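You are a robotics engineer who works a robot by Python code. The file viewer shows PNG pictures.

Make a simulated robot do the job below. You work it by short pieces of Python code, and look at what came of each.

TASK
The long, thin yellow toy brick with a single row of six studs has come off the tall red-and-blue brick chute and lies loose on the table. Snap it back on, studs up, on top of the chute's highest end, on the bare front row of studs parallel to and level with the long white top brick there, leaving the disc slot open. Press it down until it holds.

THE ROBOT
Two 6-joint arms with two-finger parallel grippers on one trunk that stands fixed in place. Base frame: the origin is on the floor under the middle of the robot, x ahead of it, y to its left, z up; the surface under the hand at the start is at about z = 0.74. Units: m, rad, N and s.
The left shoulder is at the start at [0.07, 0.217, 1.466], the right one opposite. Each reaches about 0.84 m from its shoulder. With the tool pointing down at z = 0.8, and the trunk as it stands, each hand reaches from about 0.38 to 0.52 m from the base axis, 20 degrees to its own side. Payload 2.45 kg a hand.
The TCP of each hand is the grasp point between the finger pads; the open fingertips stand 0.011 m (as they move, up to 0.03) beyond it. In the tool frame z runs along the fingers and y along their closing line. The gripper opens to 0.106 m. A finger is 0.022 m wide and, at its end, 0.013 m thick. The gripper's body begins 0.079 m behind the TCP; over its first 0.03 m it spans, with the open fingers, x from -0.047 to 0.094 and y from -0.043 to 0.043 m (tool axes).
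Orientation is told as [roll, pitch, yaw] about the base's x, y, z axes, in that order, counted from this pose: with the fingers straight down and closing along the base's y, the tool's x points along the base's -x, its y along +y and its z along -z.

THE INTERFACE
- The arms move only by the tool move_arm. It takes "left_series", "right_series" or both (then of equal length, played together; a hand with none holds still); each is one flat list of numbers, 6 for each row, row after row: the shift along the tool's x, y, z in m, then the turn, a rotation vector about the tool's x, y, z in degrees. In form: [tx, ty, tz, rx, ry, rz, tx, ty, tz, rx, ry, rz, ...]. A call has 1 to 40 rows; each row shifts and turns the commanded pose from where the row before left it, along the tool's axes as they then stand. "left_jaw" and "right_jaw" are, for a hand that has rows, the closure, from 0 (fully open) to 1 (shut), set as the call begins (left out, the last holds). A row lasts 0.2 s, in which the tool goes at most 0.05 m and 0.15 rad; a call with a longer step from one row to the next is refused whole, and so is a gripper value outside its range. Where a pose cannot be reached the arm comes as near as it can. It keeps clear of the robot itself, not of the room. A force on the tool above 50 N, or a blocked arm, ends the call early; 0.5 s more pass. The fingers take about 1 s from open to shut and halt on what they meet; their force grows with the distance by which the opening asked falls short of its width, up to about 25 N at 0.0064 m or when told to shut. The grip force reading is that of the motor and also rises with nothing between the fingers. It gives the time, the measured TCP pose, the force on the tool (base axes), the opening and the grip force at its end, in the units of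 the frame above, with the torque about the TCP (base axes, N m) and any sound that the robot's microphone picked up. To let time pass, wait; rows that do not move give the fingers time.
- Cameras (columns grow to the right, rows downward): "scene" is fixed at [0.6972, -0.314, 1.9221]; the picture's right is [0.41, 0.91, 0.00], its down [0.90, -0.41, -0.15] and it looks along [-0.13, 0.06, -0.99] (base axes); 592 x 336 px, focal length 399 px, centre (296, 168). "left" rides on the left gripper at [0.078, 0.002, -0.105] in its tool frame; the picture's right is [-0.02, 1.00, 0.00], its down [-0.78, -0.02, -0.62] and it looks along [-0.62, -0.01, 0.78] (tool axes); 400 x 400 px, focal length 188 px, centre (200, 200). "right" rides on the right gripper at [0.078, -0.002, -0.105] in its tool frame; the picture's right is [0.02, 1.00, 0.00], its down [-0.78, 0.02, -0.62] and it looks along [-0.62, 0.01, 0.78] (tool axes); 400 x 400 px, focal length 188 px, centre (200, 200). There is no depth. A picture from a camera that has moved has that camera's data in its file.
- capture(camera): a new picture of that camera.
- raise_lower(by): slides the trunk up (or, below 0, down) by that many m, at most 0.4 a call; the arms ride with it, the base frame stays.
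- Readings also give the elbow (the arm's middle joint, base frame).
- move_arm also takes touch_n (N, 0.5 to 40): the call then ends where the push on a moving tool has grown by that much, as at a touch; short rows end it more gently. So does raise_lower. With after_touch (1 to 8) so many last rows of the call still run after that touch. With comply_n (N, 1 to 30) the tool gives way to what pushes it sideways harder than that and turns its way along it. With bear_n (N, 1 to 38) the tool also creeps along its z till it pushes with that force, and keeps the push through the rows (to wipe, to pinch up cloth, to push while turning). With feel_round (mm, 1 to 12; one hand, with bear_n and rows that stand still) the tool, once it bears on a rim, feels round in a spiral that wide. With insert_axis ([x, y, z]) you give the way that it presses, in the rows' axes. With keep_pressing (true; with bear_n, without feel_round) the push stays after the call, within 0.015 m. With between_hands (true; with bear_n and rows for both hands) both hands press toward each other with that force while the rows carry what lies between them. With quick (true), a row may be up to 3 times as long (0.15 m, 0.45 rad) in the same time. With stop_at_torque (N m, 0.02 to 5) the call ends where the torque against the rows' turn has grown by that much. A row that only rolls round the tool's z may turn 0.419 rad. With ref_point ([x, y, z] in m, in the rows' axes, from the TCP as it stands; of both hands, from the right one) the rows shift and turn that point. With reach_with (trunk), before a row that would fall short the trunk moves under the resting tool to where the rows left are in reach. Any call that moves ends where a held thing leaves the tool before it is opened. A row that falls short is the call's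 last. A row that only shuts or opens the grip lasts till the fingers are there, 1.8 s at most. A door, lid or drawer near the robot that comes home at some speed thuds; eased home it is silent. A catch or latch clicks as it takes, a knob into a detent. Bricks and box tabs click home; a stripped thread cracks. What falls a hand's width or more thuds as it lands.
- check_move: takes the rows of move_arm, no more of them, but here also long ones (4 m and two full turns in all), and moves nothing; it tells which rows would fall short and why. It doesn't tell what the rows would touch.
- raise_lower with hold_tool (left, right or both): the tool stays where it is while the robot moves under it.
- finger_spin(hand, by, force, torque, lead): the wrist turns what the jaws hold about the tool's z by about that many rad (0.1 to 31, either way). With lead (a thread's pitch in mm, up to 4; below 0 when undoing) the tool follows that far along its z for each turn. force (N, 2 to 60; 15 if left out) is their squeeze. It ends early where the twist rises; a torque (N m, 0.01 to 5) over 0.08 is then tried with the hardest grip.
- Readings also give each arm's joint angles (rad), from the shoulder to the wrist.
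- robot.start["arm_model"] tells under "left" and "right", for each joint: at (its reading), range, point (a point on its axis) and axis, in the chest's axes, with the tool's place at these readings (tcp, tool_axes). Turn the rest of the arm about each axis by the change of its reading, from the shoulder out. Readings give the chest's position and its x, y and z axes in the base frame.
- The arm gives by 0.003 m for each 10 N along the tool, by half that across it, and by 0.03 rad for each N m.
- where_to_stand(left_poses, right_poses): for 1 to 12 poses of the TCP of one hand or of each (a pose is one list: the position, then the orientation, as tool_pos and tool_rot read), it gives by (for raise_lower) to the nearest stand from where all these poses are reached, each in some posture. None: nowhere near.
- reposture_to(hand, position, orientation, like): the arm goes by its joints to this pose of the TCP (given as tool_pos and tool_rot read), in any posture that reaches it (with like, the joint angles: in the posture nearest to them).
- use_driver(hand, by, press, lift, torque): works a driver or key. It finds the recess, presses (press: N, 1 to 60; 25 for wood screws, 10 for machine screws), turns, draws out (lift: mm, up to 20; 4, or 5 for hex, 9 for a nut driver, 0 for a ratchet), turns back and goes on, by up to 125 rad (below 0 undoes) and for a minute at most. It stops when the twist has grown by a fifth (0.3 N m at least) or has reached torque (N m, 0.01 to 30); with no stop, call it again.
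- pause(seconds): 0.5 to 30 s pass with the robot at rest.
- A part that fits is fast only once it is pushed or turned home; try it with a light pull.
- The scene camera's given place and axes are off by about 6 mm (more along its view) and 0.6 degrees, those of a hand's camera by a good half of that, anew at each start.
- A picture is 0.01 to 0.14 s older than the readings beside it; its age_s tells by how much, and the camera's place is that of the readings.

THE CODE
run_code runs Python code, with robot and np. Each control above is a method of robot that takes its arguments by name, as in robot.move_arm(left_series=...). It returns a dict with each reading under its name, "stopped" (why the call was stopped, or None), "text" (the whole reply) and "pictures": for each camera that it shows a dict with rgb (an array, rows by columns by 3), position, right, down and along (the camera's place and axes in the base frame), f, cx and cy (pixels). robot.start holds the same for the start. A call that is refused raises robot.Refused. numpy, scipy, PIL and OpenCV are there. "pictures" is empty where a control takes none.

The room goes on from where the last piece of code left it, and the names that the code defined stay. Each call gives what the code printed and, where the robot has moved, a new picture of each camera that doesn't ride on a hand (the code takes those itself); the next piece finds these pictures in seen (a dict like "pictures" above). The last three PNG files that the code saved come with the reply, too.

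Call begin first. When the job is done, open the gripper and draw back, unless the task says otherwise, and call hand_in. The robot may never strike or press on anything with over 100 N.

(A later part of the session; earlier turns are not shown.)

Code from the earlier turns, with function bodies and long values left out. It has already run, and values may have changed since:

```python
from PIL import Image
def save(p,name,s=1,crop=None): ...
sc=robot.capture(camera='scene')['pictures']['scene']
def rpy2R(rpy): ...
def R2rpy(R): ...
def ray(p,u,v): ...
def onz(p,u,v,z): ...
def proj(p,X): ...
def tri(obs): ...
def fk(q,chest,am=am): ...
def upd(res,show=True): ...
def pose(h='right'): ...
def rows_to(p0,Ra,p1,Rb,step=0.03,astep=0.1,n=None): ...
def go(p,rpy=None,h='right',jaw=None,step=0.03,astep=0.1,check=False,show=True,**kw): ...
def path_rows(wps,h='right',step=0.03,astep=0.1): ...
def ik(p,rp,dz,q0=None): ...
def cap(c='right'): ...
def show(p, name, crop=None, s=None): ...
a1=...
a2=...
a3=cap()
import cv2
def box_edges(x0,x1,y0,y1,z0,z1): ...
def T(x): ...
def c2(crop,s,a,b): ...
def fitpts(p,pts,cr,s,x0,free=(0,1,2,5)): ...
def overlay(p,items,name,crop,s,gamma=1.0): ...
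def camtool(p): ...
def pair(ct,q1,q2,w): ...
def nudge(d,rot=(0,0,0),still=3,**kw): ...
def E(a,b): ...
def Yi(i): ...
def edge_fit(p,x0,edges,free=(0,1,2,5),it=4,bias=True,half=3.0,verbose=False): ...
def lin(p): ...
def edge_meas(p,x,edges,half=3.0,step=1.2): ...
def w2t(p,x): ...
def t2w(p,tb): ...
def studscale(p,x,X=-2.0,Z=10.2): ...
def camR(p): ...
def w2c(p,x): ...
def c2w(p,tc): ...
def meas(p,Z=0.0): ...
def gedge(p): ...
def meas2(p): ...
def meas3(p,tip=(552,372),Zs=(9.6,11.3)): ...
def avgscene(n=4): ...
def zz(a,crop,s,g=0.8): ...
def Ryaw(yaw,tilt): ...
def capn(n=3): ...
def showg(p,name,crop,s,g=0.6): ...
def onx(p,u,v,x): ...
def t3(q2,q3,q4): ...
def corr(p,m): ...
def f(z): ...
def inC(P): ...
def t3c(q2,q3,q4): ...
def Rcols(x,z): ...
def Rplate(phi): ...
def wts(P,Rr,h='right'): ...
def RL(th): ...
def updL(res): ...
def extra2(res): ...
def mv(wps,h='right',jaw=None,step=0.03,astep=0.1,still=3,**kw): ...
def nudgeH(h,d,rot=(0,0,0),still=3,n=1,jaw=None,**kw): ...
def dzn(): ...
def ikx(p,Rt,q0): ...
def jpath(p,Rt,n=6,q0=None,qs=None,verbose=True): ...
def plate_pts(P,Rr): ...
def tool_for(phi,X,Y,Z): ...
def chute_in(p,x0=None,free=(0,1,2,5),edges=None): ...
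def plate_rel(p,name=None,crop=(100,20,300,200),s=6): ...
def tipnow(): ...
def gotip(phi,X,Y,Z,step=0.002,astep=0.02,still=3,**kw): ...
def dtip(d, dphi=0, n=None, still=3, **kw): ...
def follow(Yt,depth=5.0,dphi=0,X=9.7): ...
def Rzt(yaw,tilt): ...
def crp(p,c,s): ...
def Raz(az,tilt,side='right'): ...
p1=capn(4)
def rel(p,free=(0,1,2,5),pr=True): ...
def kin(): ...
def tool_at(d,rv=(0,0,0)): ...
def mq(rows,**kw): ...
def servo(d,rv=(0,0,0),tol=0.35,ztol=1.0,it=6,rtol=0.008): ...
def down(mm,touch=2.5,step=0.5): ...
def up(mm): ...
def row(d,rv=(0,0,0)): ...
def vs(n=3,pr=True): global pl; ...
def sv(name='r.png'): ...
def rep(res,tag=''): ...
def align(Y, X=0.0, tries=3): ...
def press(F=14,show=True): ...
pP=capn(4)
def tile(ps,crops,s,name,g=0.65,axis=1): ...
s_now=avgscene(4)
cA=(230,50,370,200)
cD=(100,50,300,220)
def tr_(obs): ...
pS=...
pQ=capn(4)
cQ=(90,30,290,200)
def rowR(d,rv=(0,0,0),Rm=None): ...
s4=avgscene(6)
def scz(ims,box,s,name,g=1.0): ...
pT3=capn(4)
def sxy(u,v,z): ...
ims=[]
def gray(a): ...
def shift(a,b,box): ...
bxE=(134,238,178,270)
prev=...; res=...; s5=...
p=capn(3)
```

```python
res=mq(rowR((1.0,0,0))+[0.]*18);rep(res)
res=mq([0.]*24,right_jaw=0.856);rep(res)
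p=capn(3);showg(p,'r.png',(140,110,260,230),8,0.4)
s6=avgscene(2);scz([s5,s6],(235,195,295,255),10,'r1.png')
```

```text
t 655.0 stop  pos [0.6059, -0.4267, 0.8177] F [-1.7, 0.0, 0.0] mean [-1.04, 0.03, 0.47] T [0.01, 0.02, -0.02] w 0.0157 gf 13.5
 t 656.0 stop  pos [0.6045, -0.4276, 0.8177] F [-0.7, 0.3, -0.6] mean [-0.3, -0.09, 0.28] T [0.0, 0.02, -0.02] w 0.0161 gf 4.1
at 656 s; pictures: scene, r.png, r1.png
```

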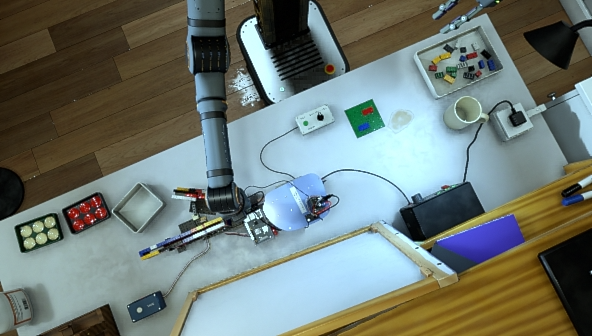

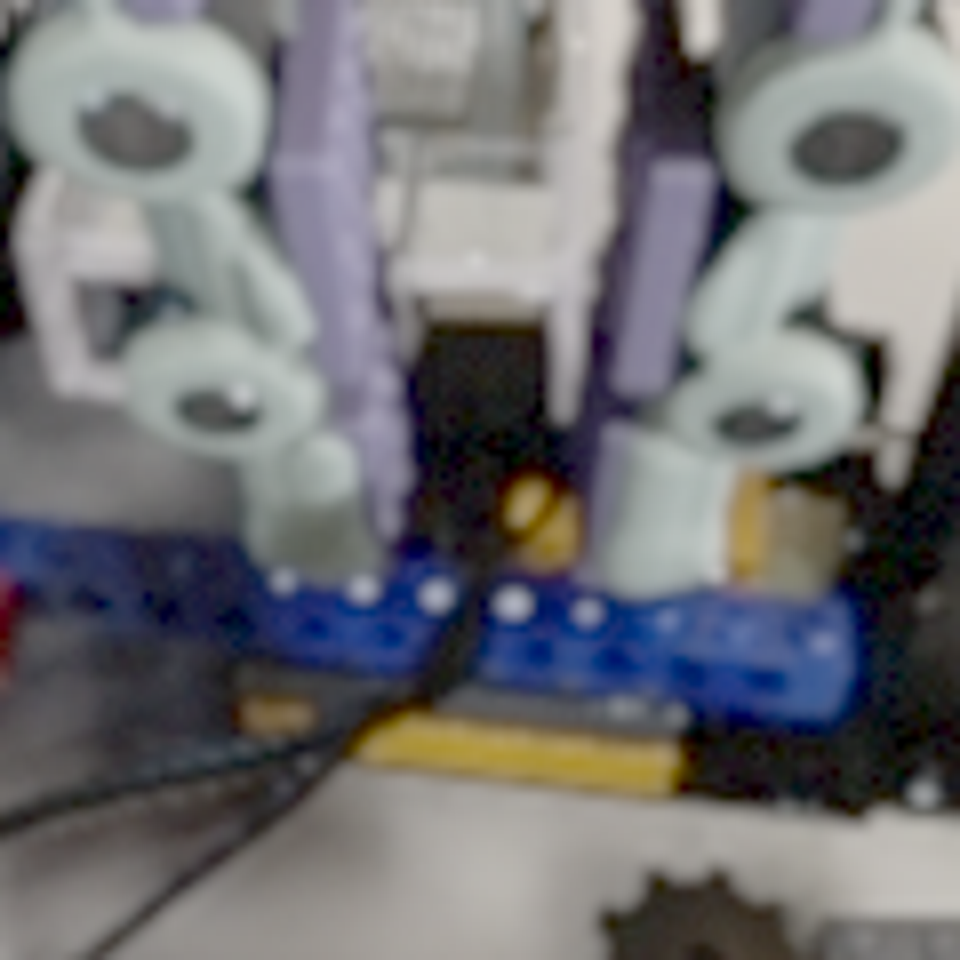

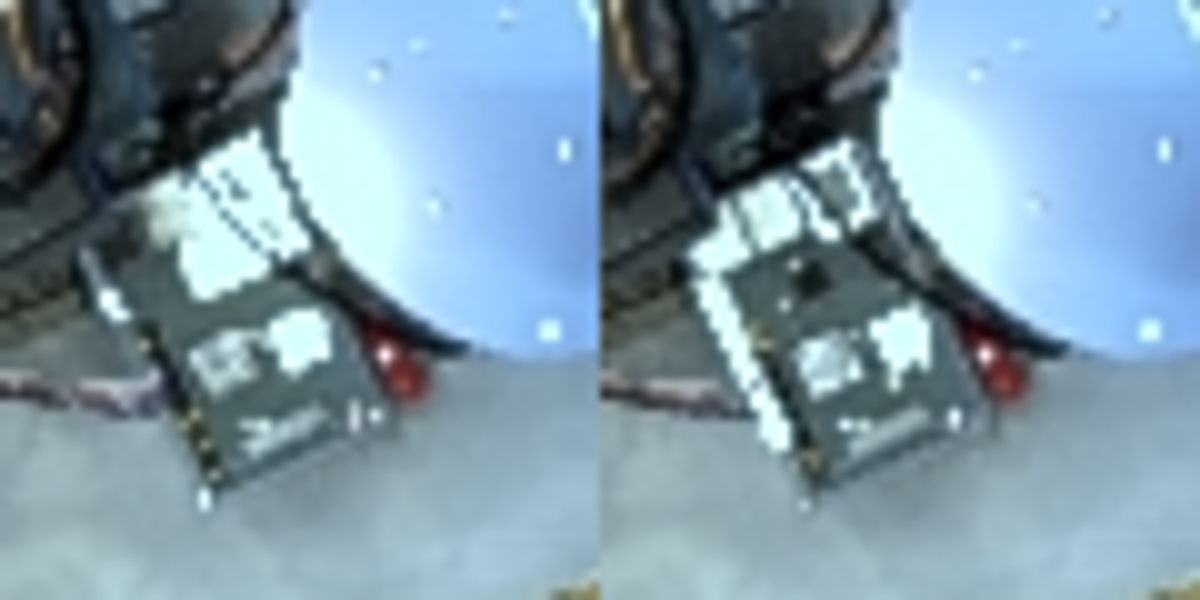

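```python
ims=[]
for i in range(2):
    res=mq(rowR((0,0,-0.7))*5+[0.]*18,touch_n=6.0);rep(res)
    p=capn(3);showg(p,'/tmp/t.png',(145,120,255,230),6,0.4);ims.append(np.array(Image.open('/tmp/t.png')))
    if res['stopped']: break
Image.fromarray(np.concatenate(ims,1)).save('r.png')
s7=avgscene(2);print(shift(s6,s7,bxE));scz([s6,s7],(235,195,295,255),10,'r1.png')
```

```text
t 657.8 stop  pos [0.604, -0.4279, 0.8142] F [-2.7, -1.1, 1.2] mean [-1.79, -0.19, 1.89] T [0.0, 0.02, -0.01] w 0.0158 gf 2.4
 t 659.6 stop  pos [0.6045, -0.4277, 0.8094] F [-2.7, -0.3, 2.3] mean [-2.76, 0.18, 1.8] T [0.0, 0.02, -0.02] w 0.0158 gf 2.7
[ 4.6 -0.7]
at 660 s; pictures: scene, t.png, r.png, r1.png
```

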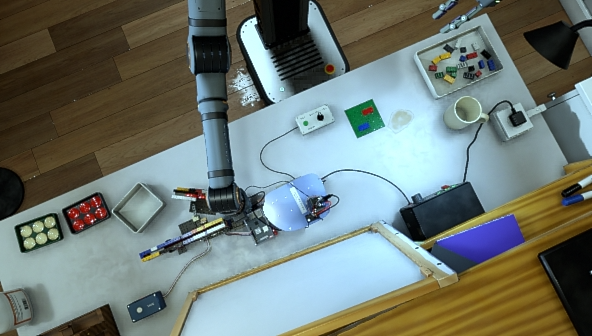

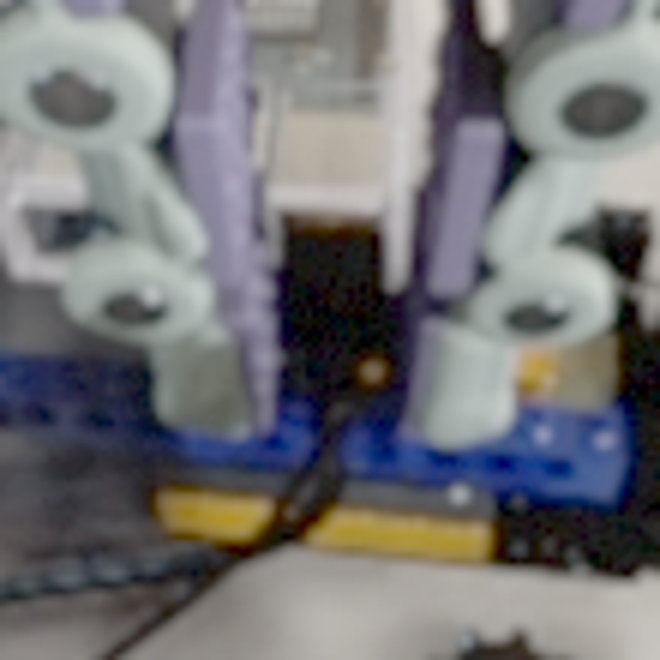

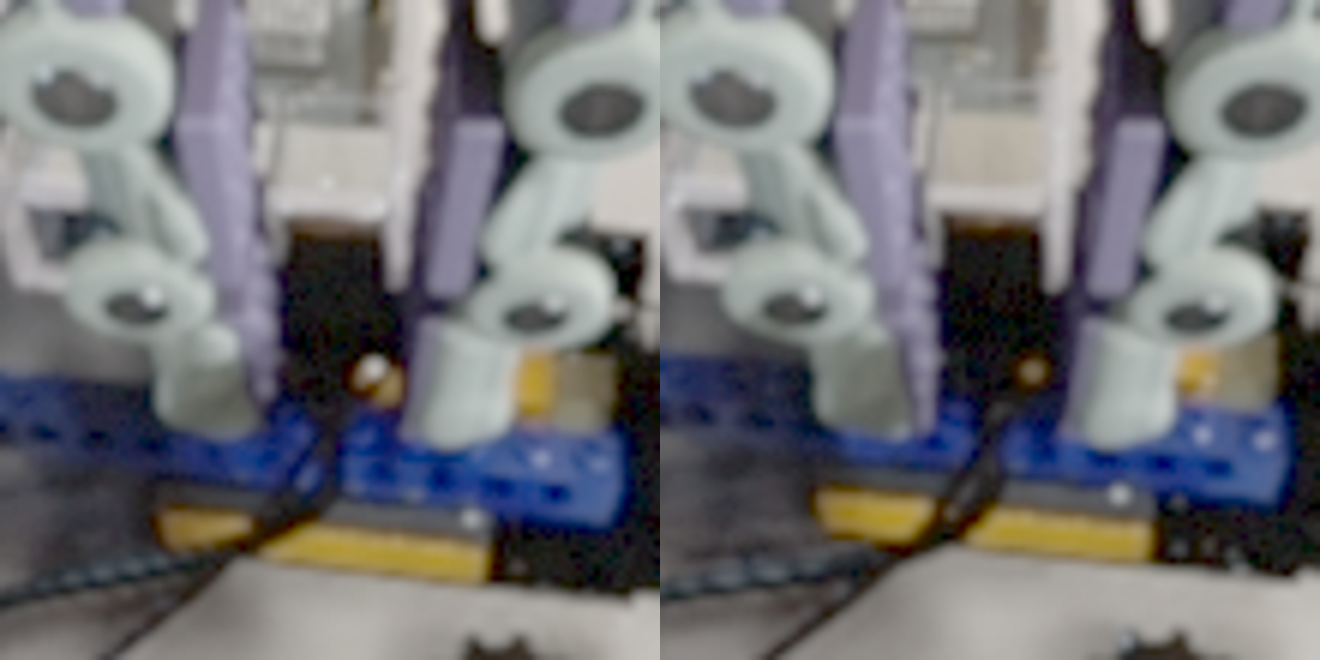

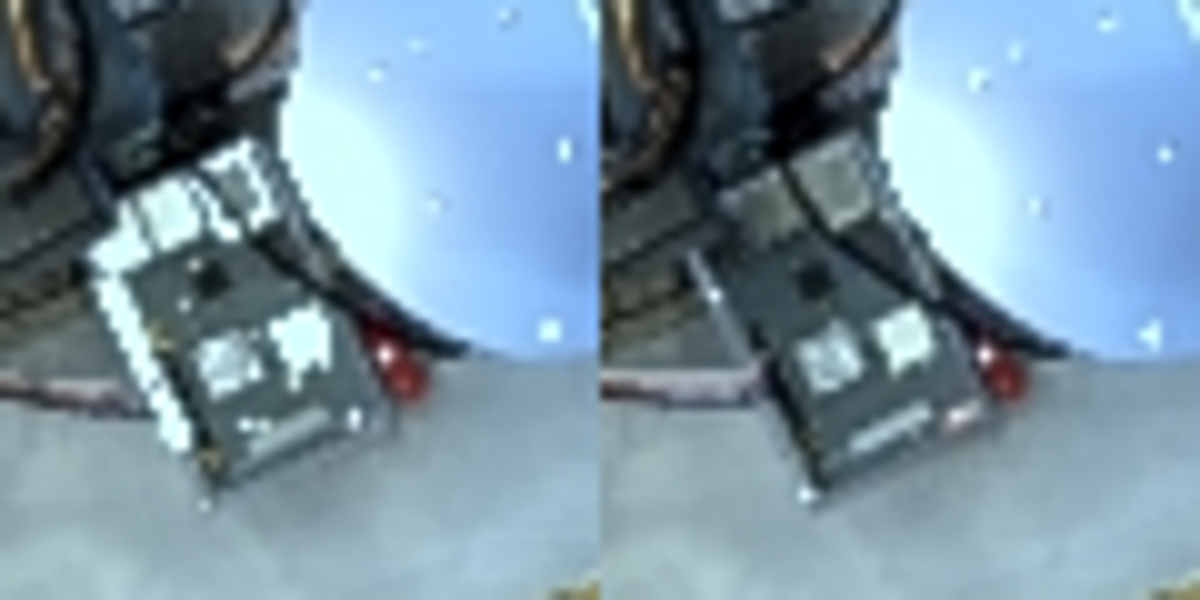

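```python
res=mq(rowR((-0.5,0,0))*2+[0.]*18);rep(res)
pU=capn(16)
def stretch(p,crop,s,hi=90,g=0.7):
    a=np.clip(np.asarray(p['rgb']).astype(float)/hi,0,1)**g*255
    im=Image.fromarray(a.astype('uint8')).crop(crop).rotate(180);return np.array(im.resize((im.width*s,im.height*s),Image.BICUBIC))
c=(170,135,225,200)
Image.fromarray(np.concatenate([stretch(pU,c,12,70),stretch(pT3,c,12,70)],1)).save('r.png')
```

```text
t 660.7 stop  pos [0.604, -0.4277, 0.8095] F [1.7, -1.3, 1.6] mean [0.29, -0.01, 1.23] T [-0.03, -0.03, 0.02] w 0.0164 gf 3.6
at 661 s; pictures: scene, r.png
```

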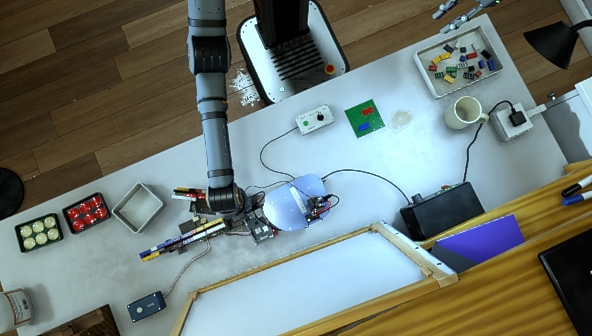

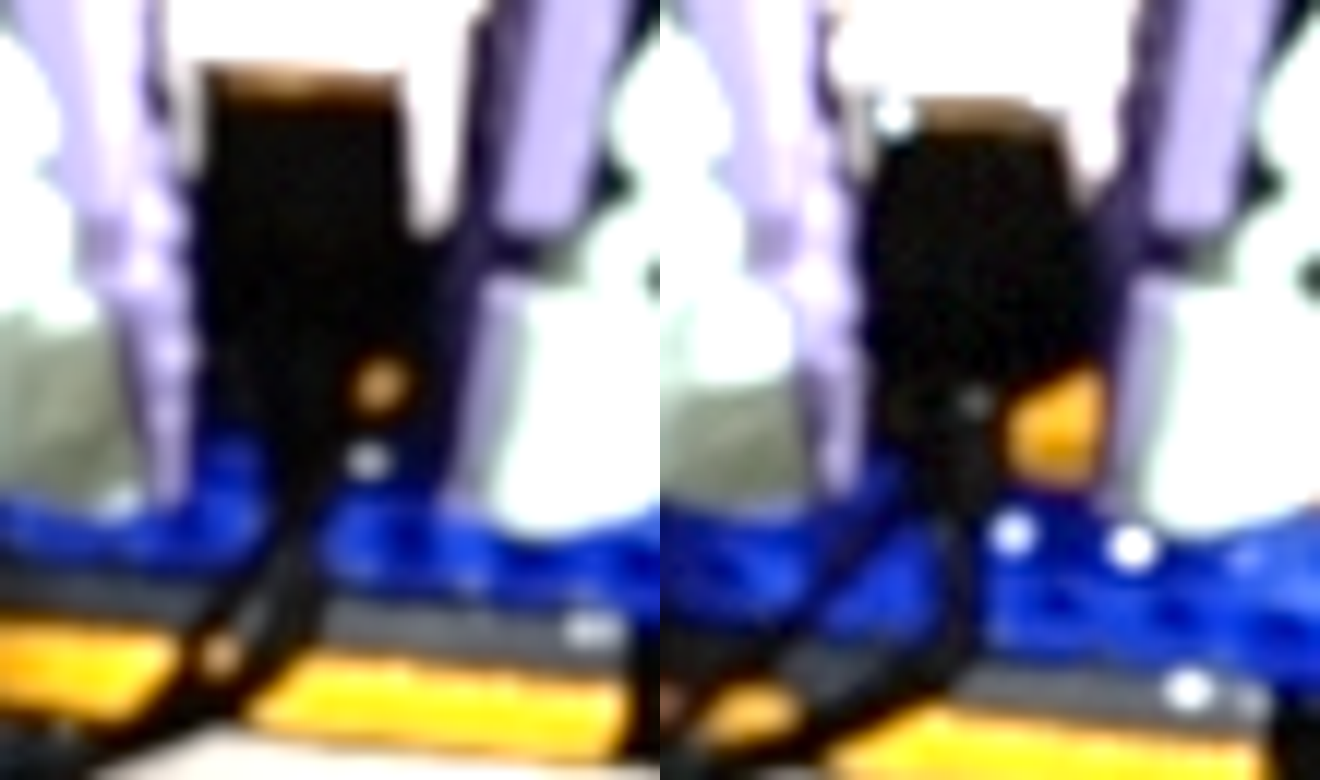

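```python
res=mq([0.]*30,right_jaw=0.93);rep(res)
prev=avgscene(2);ims=[]
for i in range(3):
    res=mq(rowR((0,0,0.75))*4+[0.]*24,touch_n=4.0);rep(res)
    s8=avgscene(2);sh=shift(prev,s8,bxE);print('  chute end moved',sh);prev=s8
    p=capn(3);showg(p,'/tmp/t.png',(145,120,255,260),4,0.45);ims.append(np.array(Image.open('/tmp/t.png')))
    if res['stopped']: break
Image.fromarray(np.concatenate(ims,1)).save('r.png')
scz([s7,s8],(235,195,295,255),10,'r1.png')
```

```text
t 662.3 stop  pos [0.6036, -0.4278, 0.81] F [2.0, -0.4, -0.2] mean [1.43, -0.77, 0.53] T [-0.03, -0.06, 0.01] w 0.0159 gf 20.5
 t 664.1 stop  pos [0.6042, -0.4287, 0.8125] F [2.3, -0.4, -1.7] mean [1.83, -0.57, -1.4] T [-0.03, 0.01, -0.02] w 0.0157 gf 20.3
  chute end moved [-2.2  0.1]
 t 665.9 stop  pos [0.605, -0.4286, 0.8151] F [2.2, -1.6, -1.7] mean [1.66, -0.65, -2.64] T [-0.04, 0.05, -0.01] w 0.0157 gf 20.5
  chute end moved [-0.6  0.1]
 t 667.7 stop  pos [0.6057, -0.4268, 0.8168] F [1.7, -0.6, -2.7] mean [2.35, -0.51, -2.77] T [-0.01, 0.0, -0.02] w 0.0157 gf 20.4
  chute end moved [-2.1  0.5]
at 668 s; pictures: scene, t.png, r.png, r1.png
```

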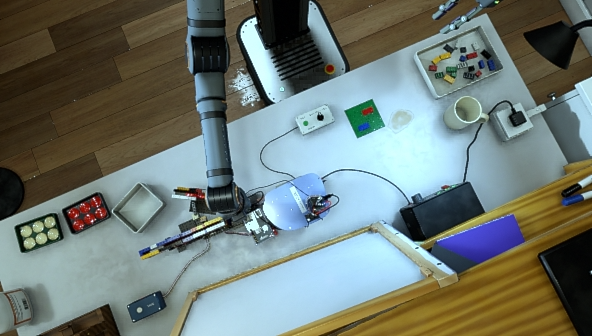

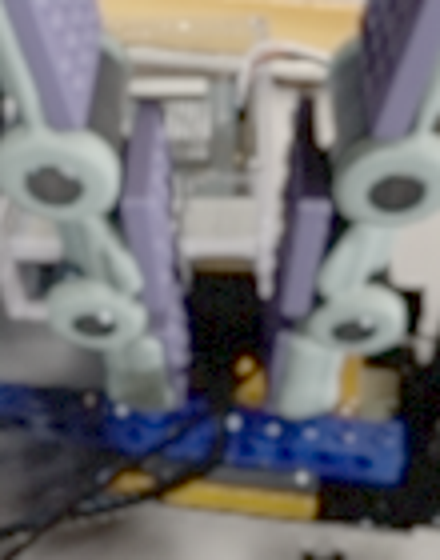

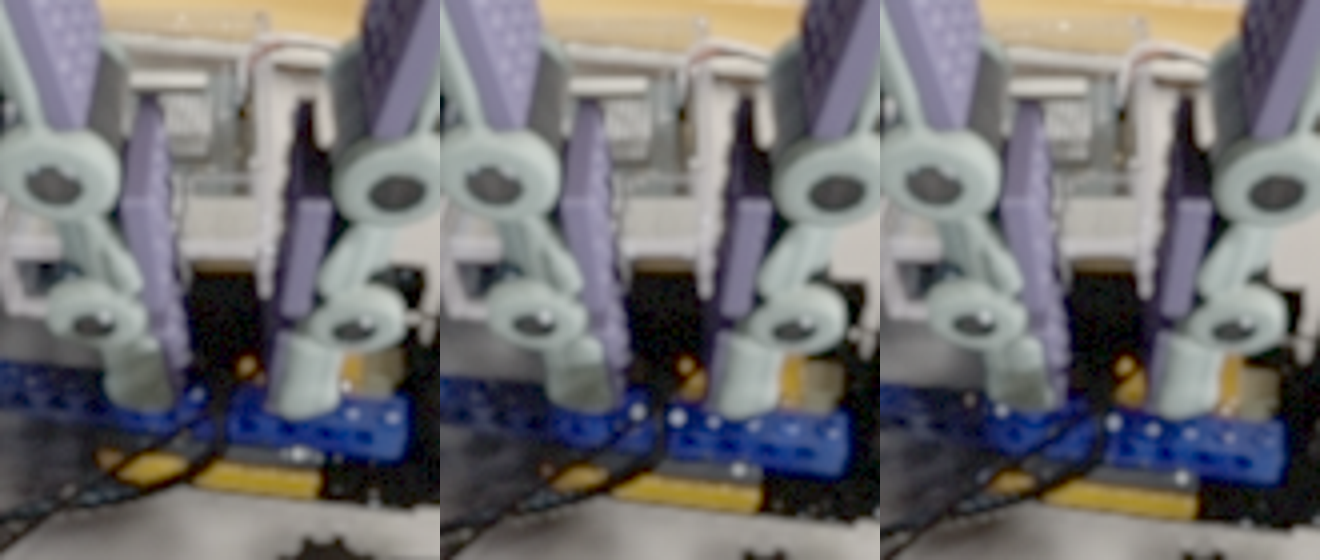

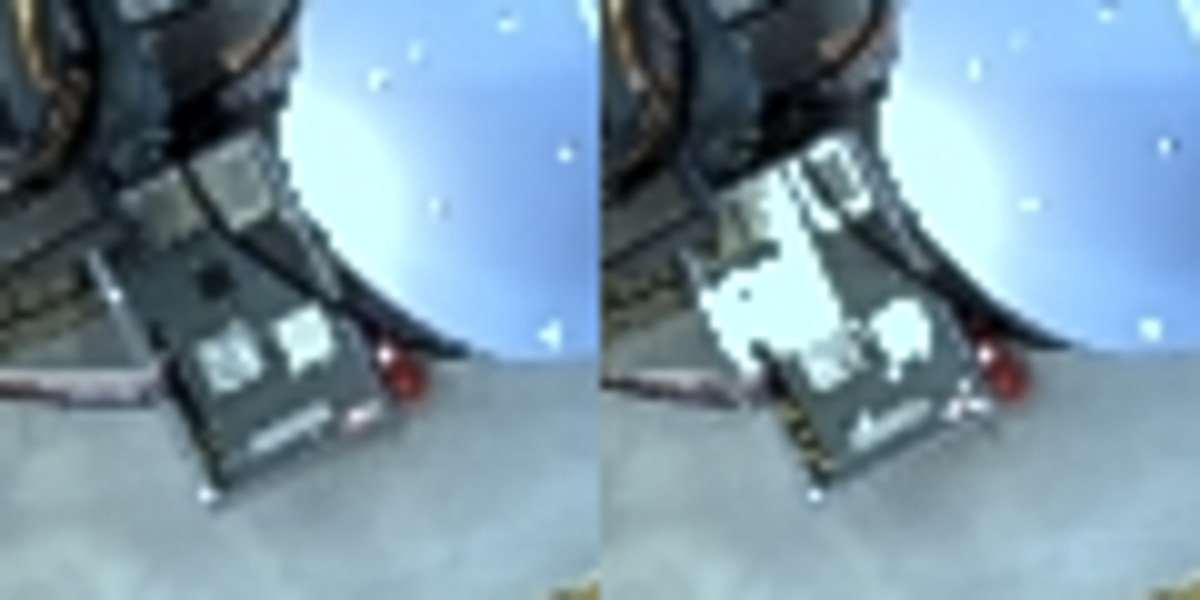

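```python
res=mq(rowR((-0.1,0,-0.8))*4+[0.]*24);rep(res)
res=mq(rowR((-0.3,0,-0.7))*4+[0.]*24,touch_n=3);rep(res)
res=mq([0.]*24,right_jaw=0.856);rep(res)
for i in range(2):
    Fm=np.array(res['right_mean force'])
    res=mq(rowR((0.25+np.clip(Fm[0]*0.05,-0.15,0.15),0,0.6))*4+[0.]*24);rep(res)
p=capn(3);showg(p,'r.png',(130,110,270,260),6,0.45)
```

```text
t 669.4 stop  pos [0.6033, -0.4287, 0.8148] F [-1.0, -0.5, -0.3] mean [-0.67, -0.1, -1.16] T [-0.02, 0.07, 0.01] w 0.0157 gf 20.2
 t 671.2 stop  pos [0.6021, -0.4275, 0.8104] F [-0.3, 0.6, 0.2] mean [-0.4, -0.26, 0.6] T [-0.02, 0.03, 0.0] w 0.0157 gf 20.4
 t 672.2 stop  pos [0.6022, -0.428, 0.8112] F [0.4, 0.3, 0.6] mean [-0.09, -0.09, -0.15] T [0.0, 0.04, -0.01] w 0.0162 gf 0.7
 t 673.9 stop  pos [0.6029, -0.4271, 0.8127] F [-0.3, 0.4, -0.8] mean [0.41, -0.37, -0.61] T [-0.02, 0.02, 0.02] w 0.0162 gf 0.7
 t 675.6 stop  pos [0.6039, -0.4268, 0.8155] F [0.4, -1.3, -1.9] mean [0.66, -0.66, -0.76] T [-0.03, 0.01, 0.02] w 0.0162 gf 0.8
at 676 s; pictures: scene, r.png
```

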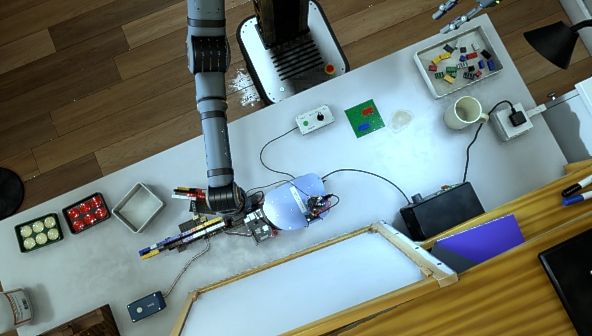

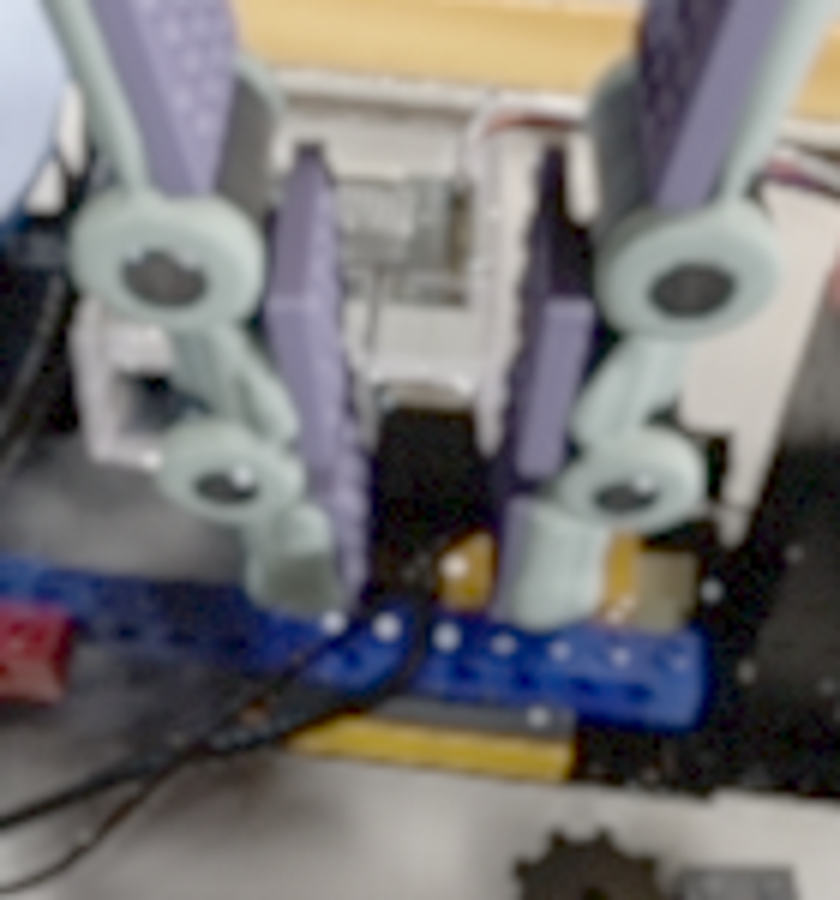

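```python
res=mq(rowR((0.1,-0.1,-0.7))*4+[0.]*24);rep(res)
res=mq([0.]*30,right_jaw=0.79);rep(res)
pV=capn(6);showg(pV,'r.png',(130,110,270,260),6,0.45)
s9=avgscene(3);scz([s8,s9],(235,195,295,255),10,'r1.png')
```

```text
t 677.3 stop  pos [0.6044, -0.4261, 0.8147] F [-0.9, -0.4, 1.0] mean [-1.05, -0.06, 0.27] T [-0.04, 0.04, 0.01] w 0.0162 gf 0.7
 t 678.7 stop  pos [0.6049, -0.4264, 0.8144] F [1.0, -0.9, 0.3] mean [-0.35, -0.11, -0.16] T [0.01, 0.04, -0.01] w 0.0219 gf 0.1
at 679 s; pictures: scene, r.png, r1.png
```

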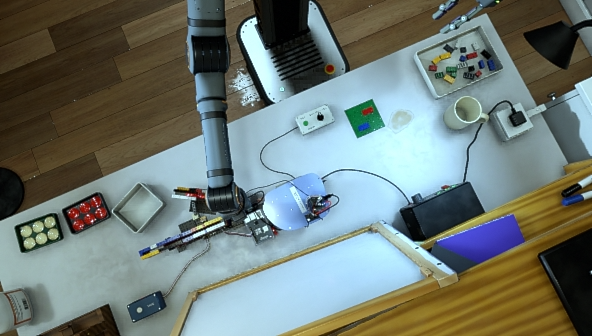

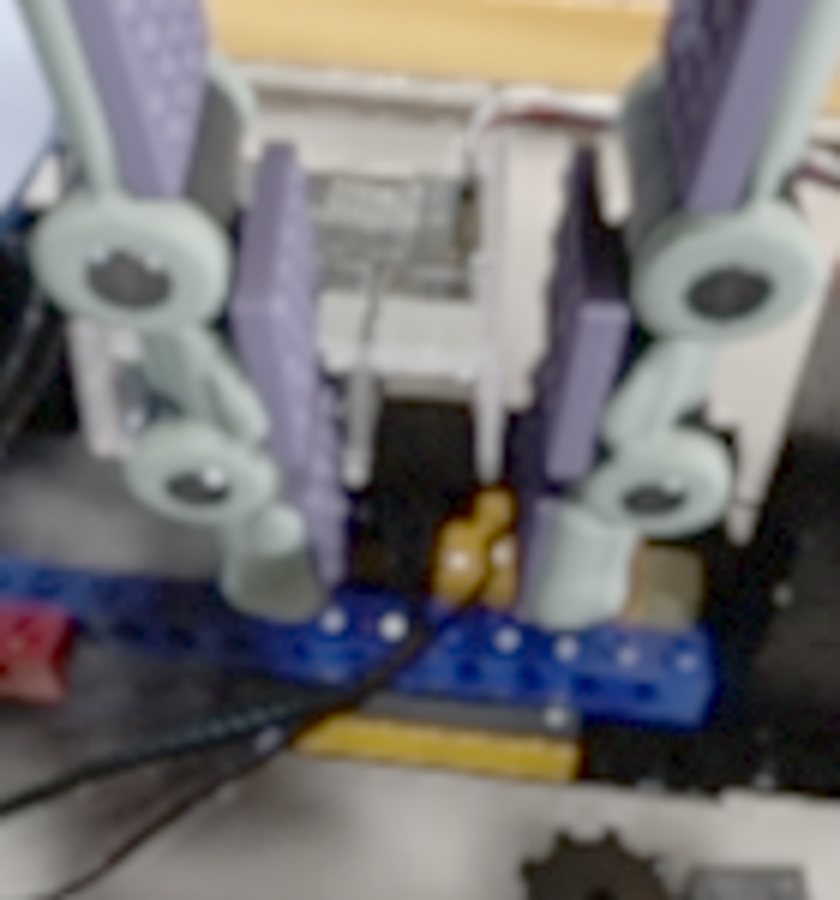

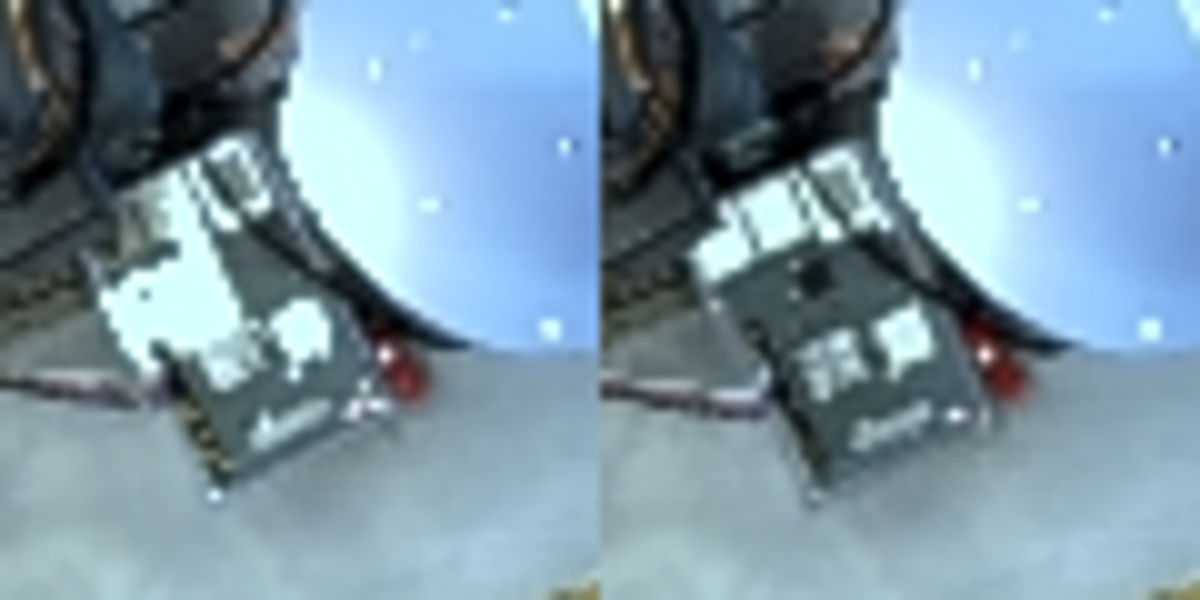

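```python
res=mq(rowR((-0.1,0,2))*10+[0.]*18,touch_n=2.5);rep(res)
res=mq([0.]*24,right_jaw=0.835);rep(res)
pW=capn(6);showg(pW,'r.png',(130,90,270,240),6,0.45)
cV=(130,110,270,260);cW=(130,90,270,240)
```

```text
t 681.5 stop  pos [0.6028, -0.4269, 0.8337] F [-0.6, 0.6, 0.0] mean [-0.41, 0.17, -0.05] T [0.05, 0.03, 0.01] w 0.0219 gf 0.0
 t 682.7 stop  pos [0.6031, -0.4265, 0.8336] F [0.2, -0.3, 0.6] mean [-0.24, 0.35, 0.02] T [0.01, -0.01, -0.03] w 0.0182 gf 0.0
at 683 s; pictures: scene, r.png
```

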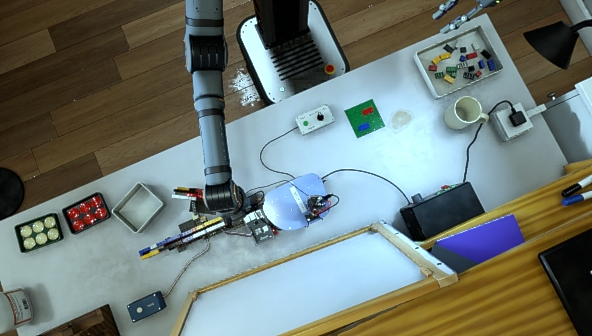

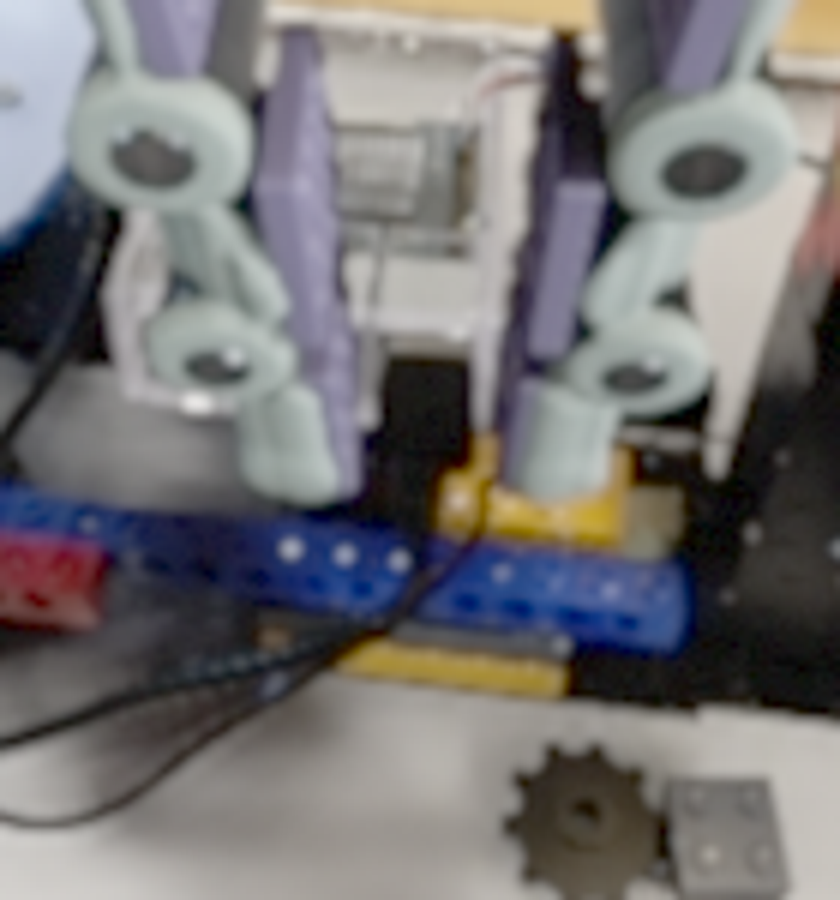

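```python
res=mq(rowR((1.5,1.2,-2))*2+[0.]*18,touch_n=2.5);rep(res)
p=capn(3);showg(p,'/tmp/t.png',(160,120,240,220),7,0.45);ims=[np.array(Image.open('/tmp/t.png'))]
res=mq(rowR((0.05,0,-1))*9+[0.]*18,touch_n=2.5);rep(res)
p=capn(3);showg(p,'/tmp/t.png',(160,120,240,220),7,0.45);ims.append(np.array(Image.open('/tmp/t.png')))
Image.fromarray(np.concatenate(ims,1)).save('r.png')
```

```text
t 683.9 stop  pos [0.606, -0.4246, 0.8295] F [-0.4, -0.3, 0.1] mean [-0.13, -0.56, 0.01] T [0.01, 0.0, -0.03] w 0.0182 gf 0.1
 t 686.5 stop  pos [0.6063, -0.4257, 0.8218] F [-0.5, -0.3, 1.4] mean [-0.18, -0.58, -0.03] T [-0.01, 0.0, -0.03] w 0.0182 gf 0.0
at 687 s; pictures: scene, t.png, r.png
```

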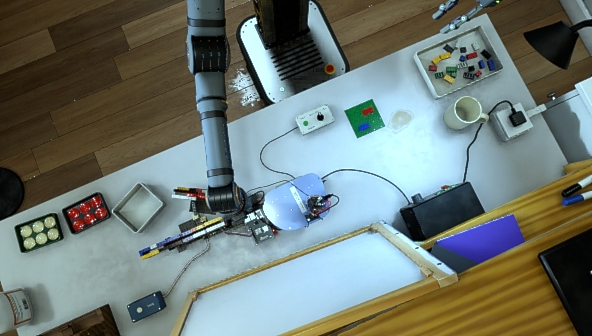

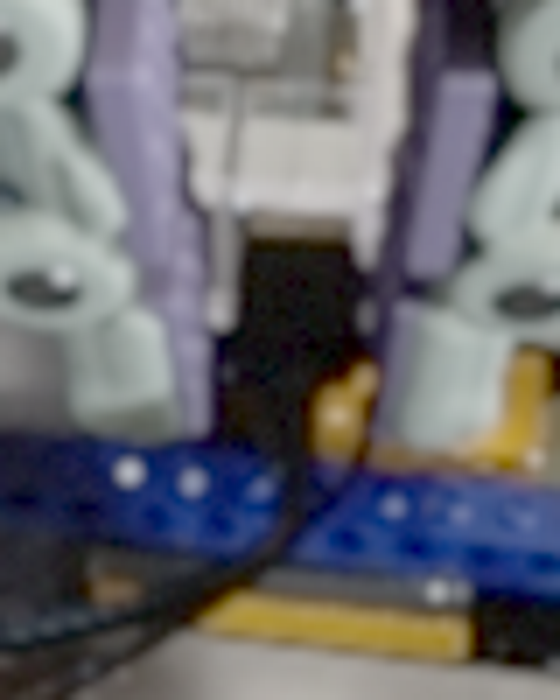

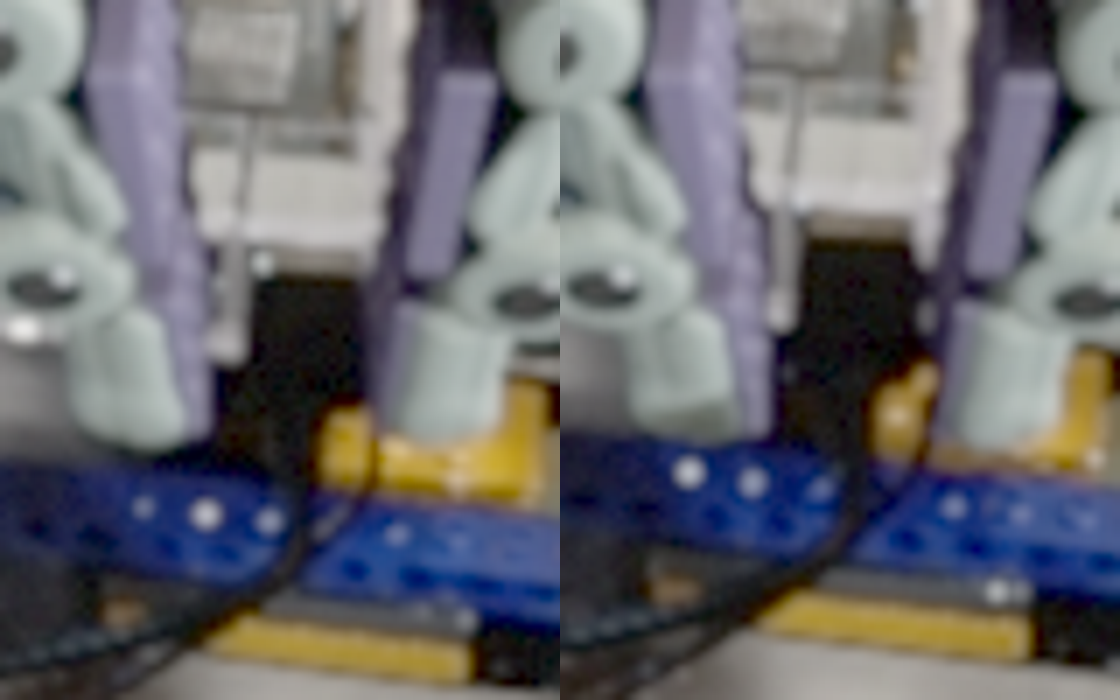

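```python
res=mq(rowR((0,0.5,-0.3))*2+[0.]*18,touch_n=2.5);rep(res)
res=mq([0.]*30,right_jaw=0.895);rep(res)
p=capn(4);showg(p,'r.png',(150,110,250,240),7,0.45)
```

```text
t 687.7 stop  pos [0.6059, -0.424, 0.8198] F [0.0, -0.2, 0.1] mean [-0.11, -0.04, 0.0] T [-0.04, 0.01, 0.0] w 0.0182 gf 0.1
 t 689.3 stop  pos [0.6064, -0.424, 0.8202] F [0.2, -0.6, -0.3] mean [-0.14, -0.24, 0.05] T [-0.04, 0.06, 0.0] w 0.0156 gf 15.9
at 689 s; pictures: scene, r.png
```

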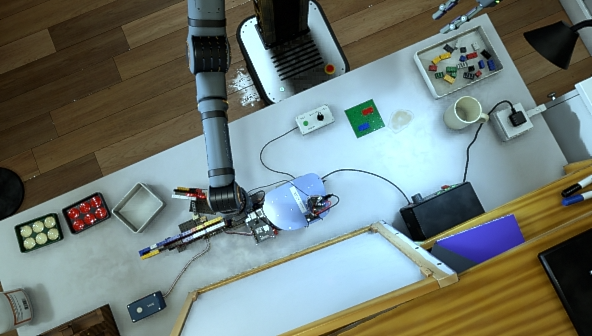

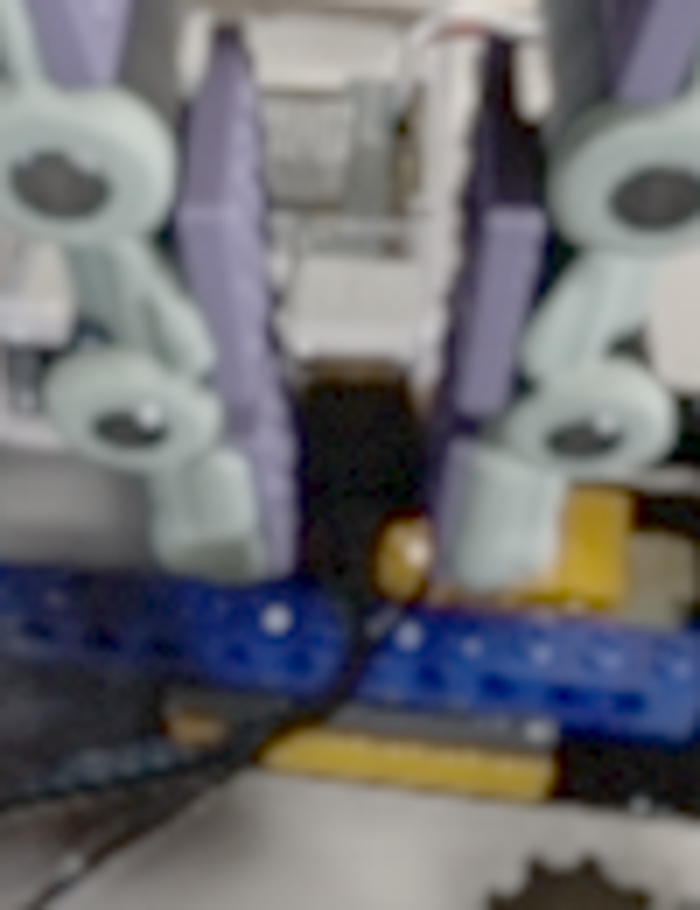

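```python
res=mq([0.]*24,right_jaw=0.935);rep(res)
prev=avgscene(2);ims=[]
for d_ in ((0,0,3),(-3,0,0),(-3,0,0)):
    res=mq(rowR(np.array(d_)/4)*4+[0.]*24,touch_n=3.0);rep(res)
    s8=avgscene(2);sh=shift(prev,s8,bxE);print('  chute end moved',sh);prev=s8
    p=capn(3);showg(p,'/tmp/t.png',(145,120,255,260),4,0.45);ims.append(np.array(Image.open('/tmp/t.png')))
    if res['stopped'] or np.abs(sh).max()>1.2: break
Image.fromarray(np.concatenate(ims,1)).save('r.png')
scz([s9,s8],(235,195,295,255),10,'r1.png')
```

```text
t 690.3 stop  pos [0.6062, -0.4233, 0.8203] F [-0.3, -0.9, 0.4] mean [-0.26, -0.53, 0.02] T [-0.03, 0.04, -0.04] w 0.0156 gf 16.7
 t 692.1 stop  pos [0.6056, -0.4247, 0.8235] F [-0.4, -0.6, -1.9] mean [-0.08, -0.41, -0.77] T [-0.05, 0.08, -0.04] w 0.0156 gf 16.0
  chute end moved [0. 0.]
 t 693.9 stop  pos [0.6034, -0.4245, 0.8242] F [-0.5, -0.2, -1.3] mean [0.3, -0.12, -0.77] T [-0.03, 0.07, 0.04] w 0.0156 gf 16.5
  chute end moved [0. 0.]
 t 695.7 stop  pos [0.6004, -0.4245, 0.8225] F [0.2, -0.4, -1.3] mean [-0.25, -0.44, -0.54] T [0.0, 0.03, 0.03] w 0.0156 gf 16.1
  chute end moved [-0.  0.]
at 696 s; pictures: scene, t.png, r.png, r1.png
```

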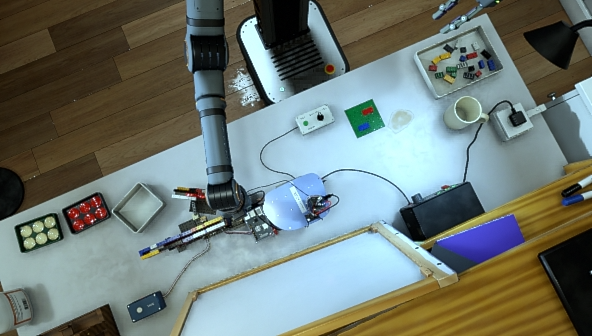

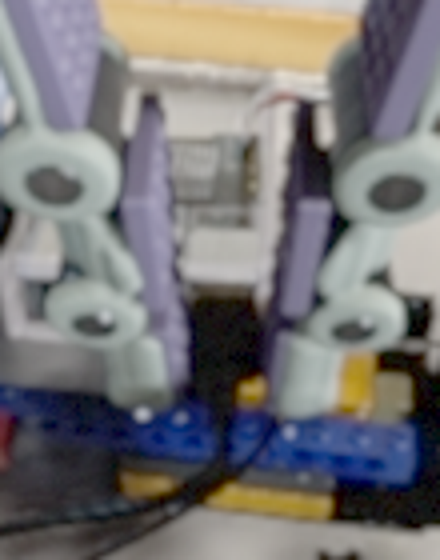

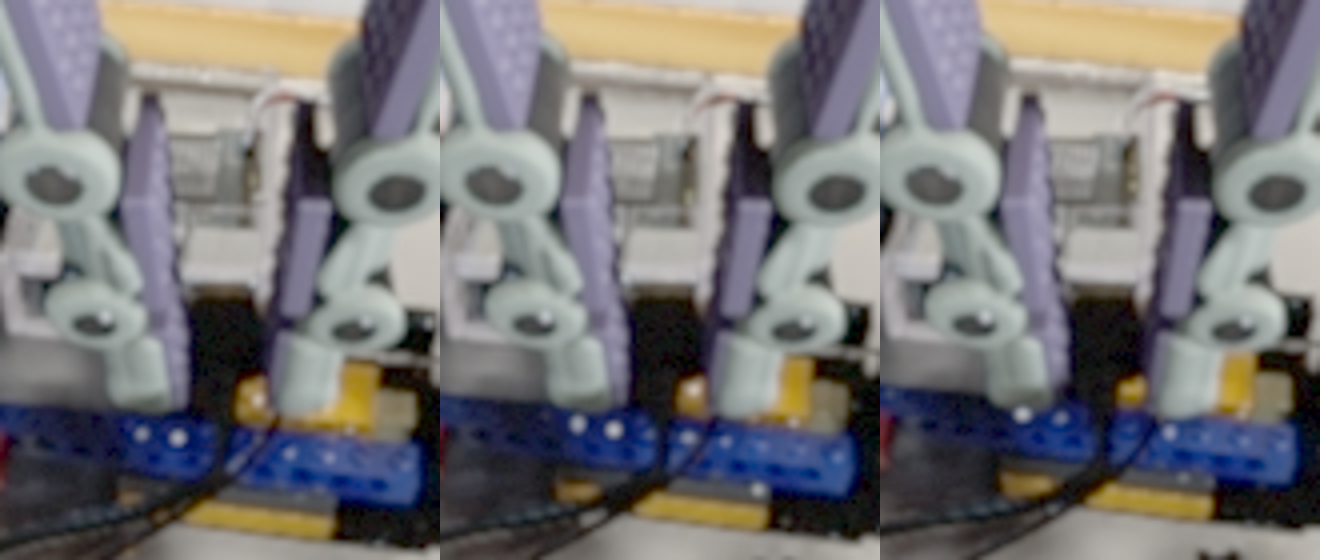

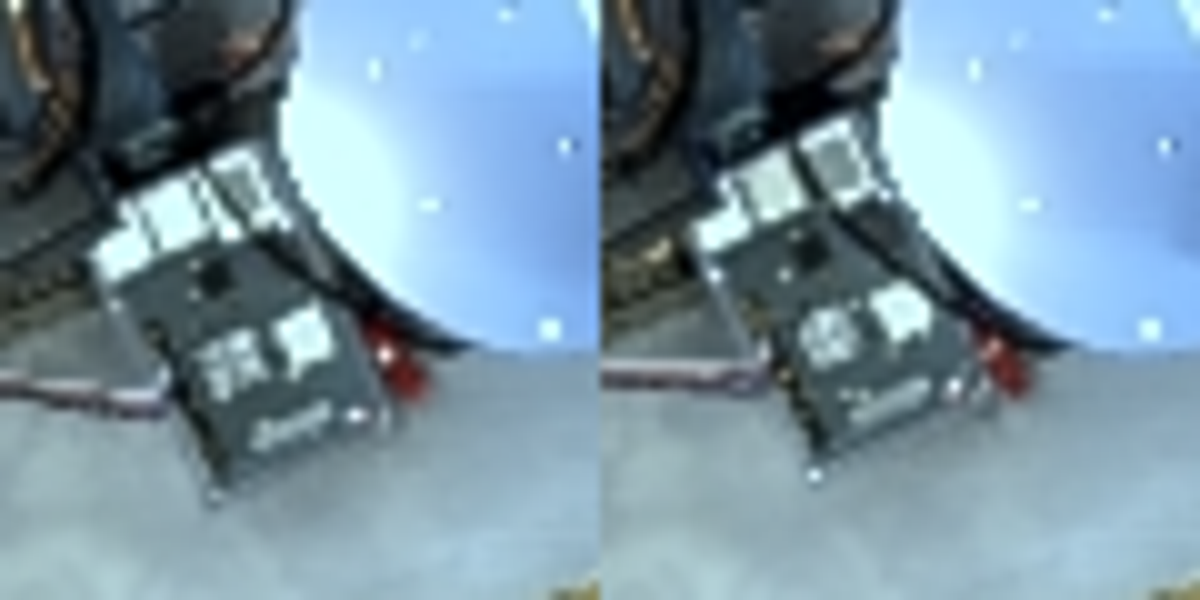

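```python
pX=capn(8);showg(pX,'r.png',(160,140,270,270),8,0.8)
ims=[]
for p_,c in ((a2,(205,105,275,175)),(a1,(165,185,225,245))):
    showg(p_,'/tmp/t.png',c,int(700/(c[2]-c[0])),0.8);ims.append(np.array(Image.open('/tmp/t.png').resize((700,700))))
Image.fromarray(np.concatenate(ims,1)).save('r0.png')
```

```text
at 696 s; pictures: r.png, t.png, r0.png
```

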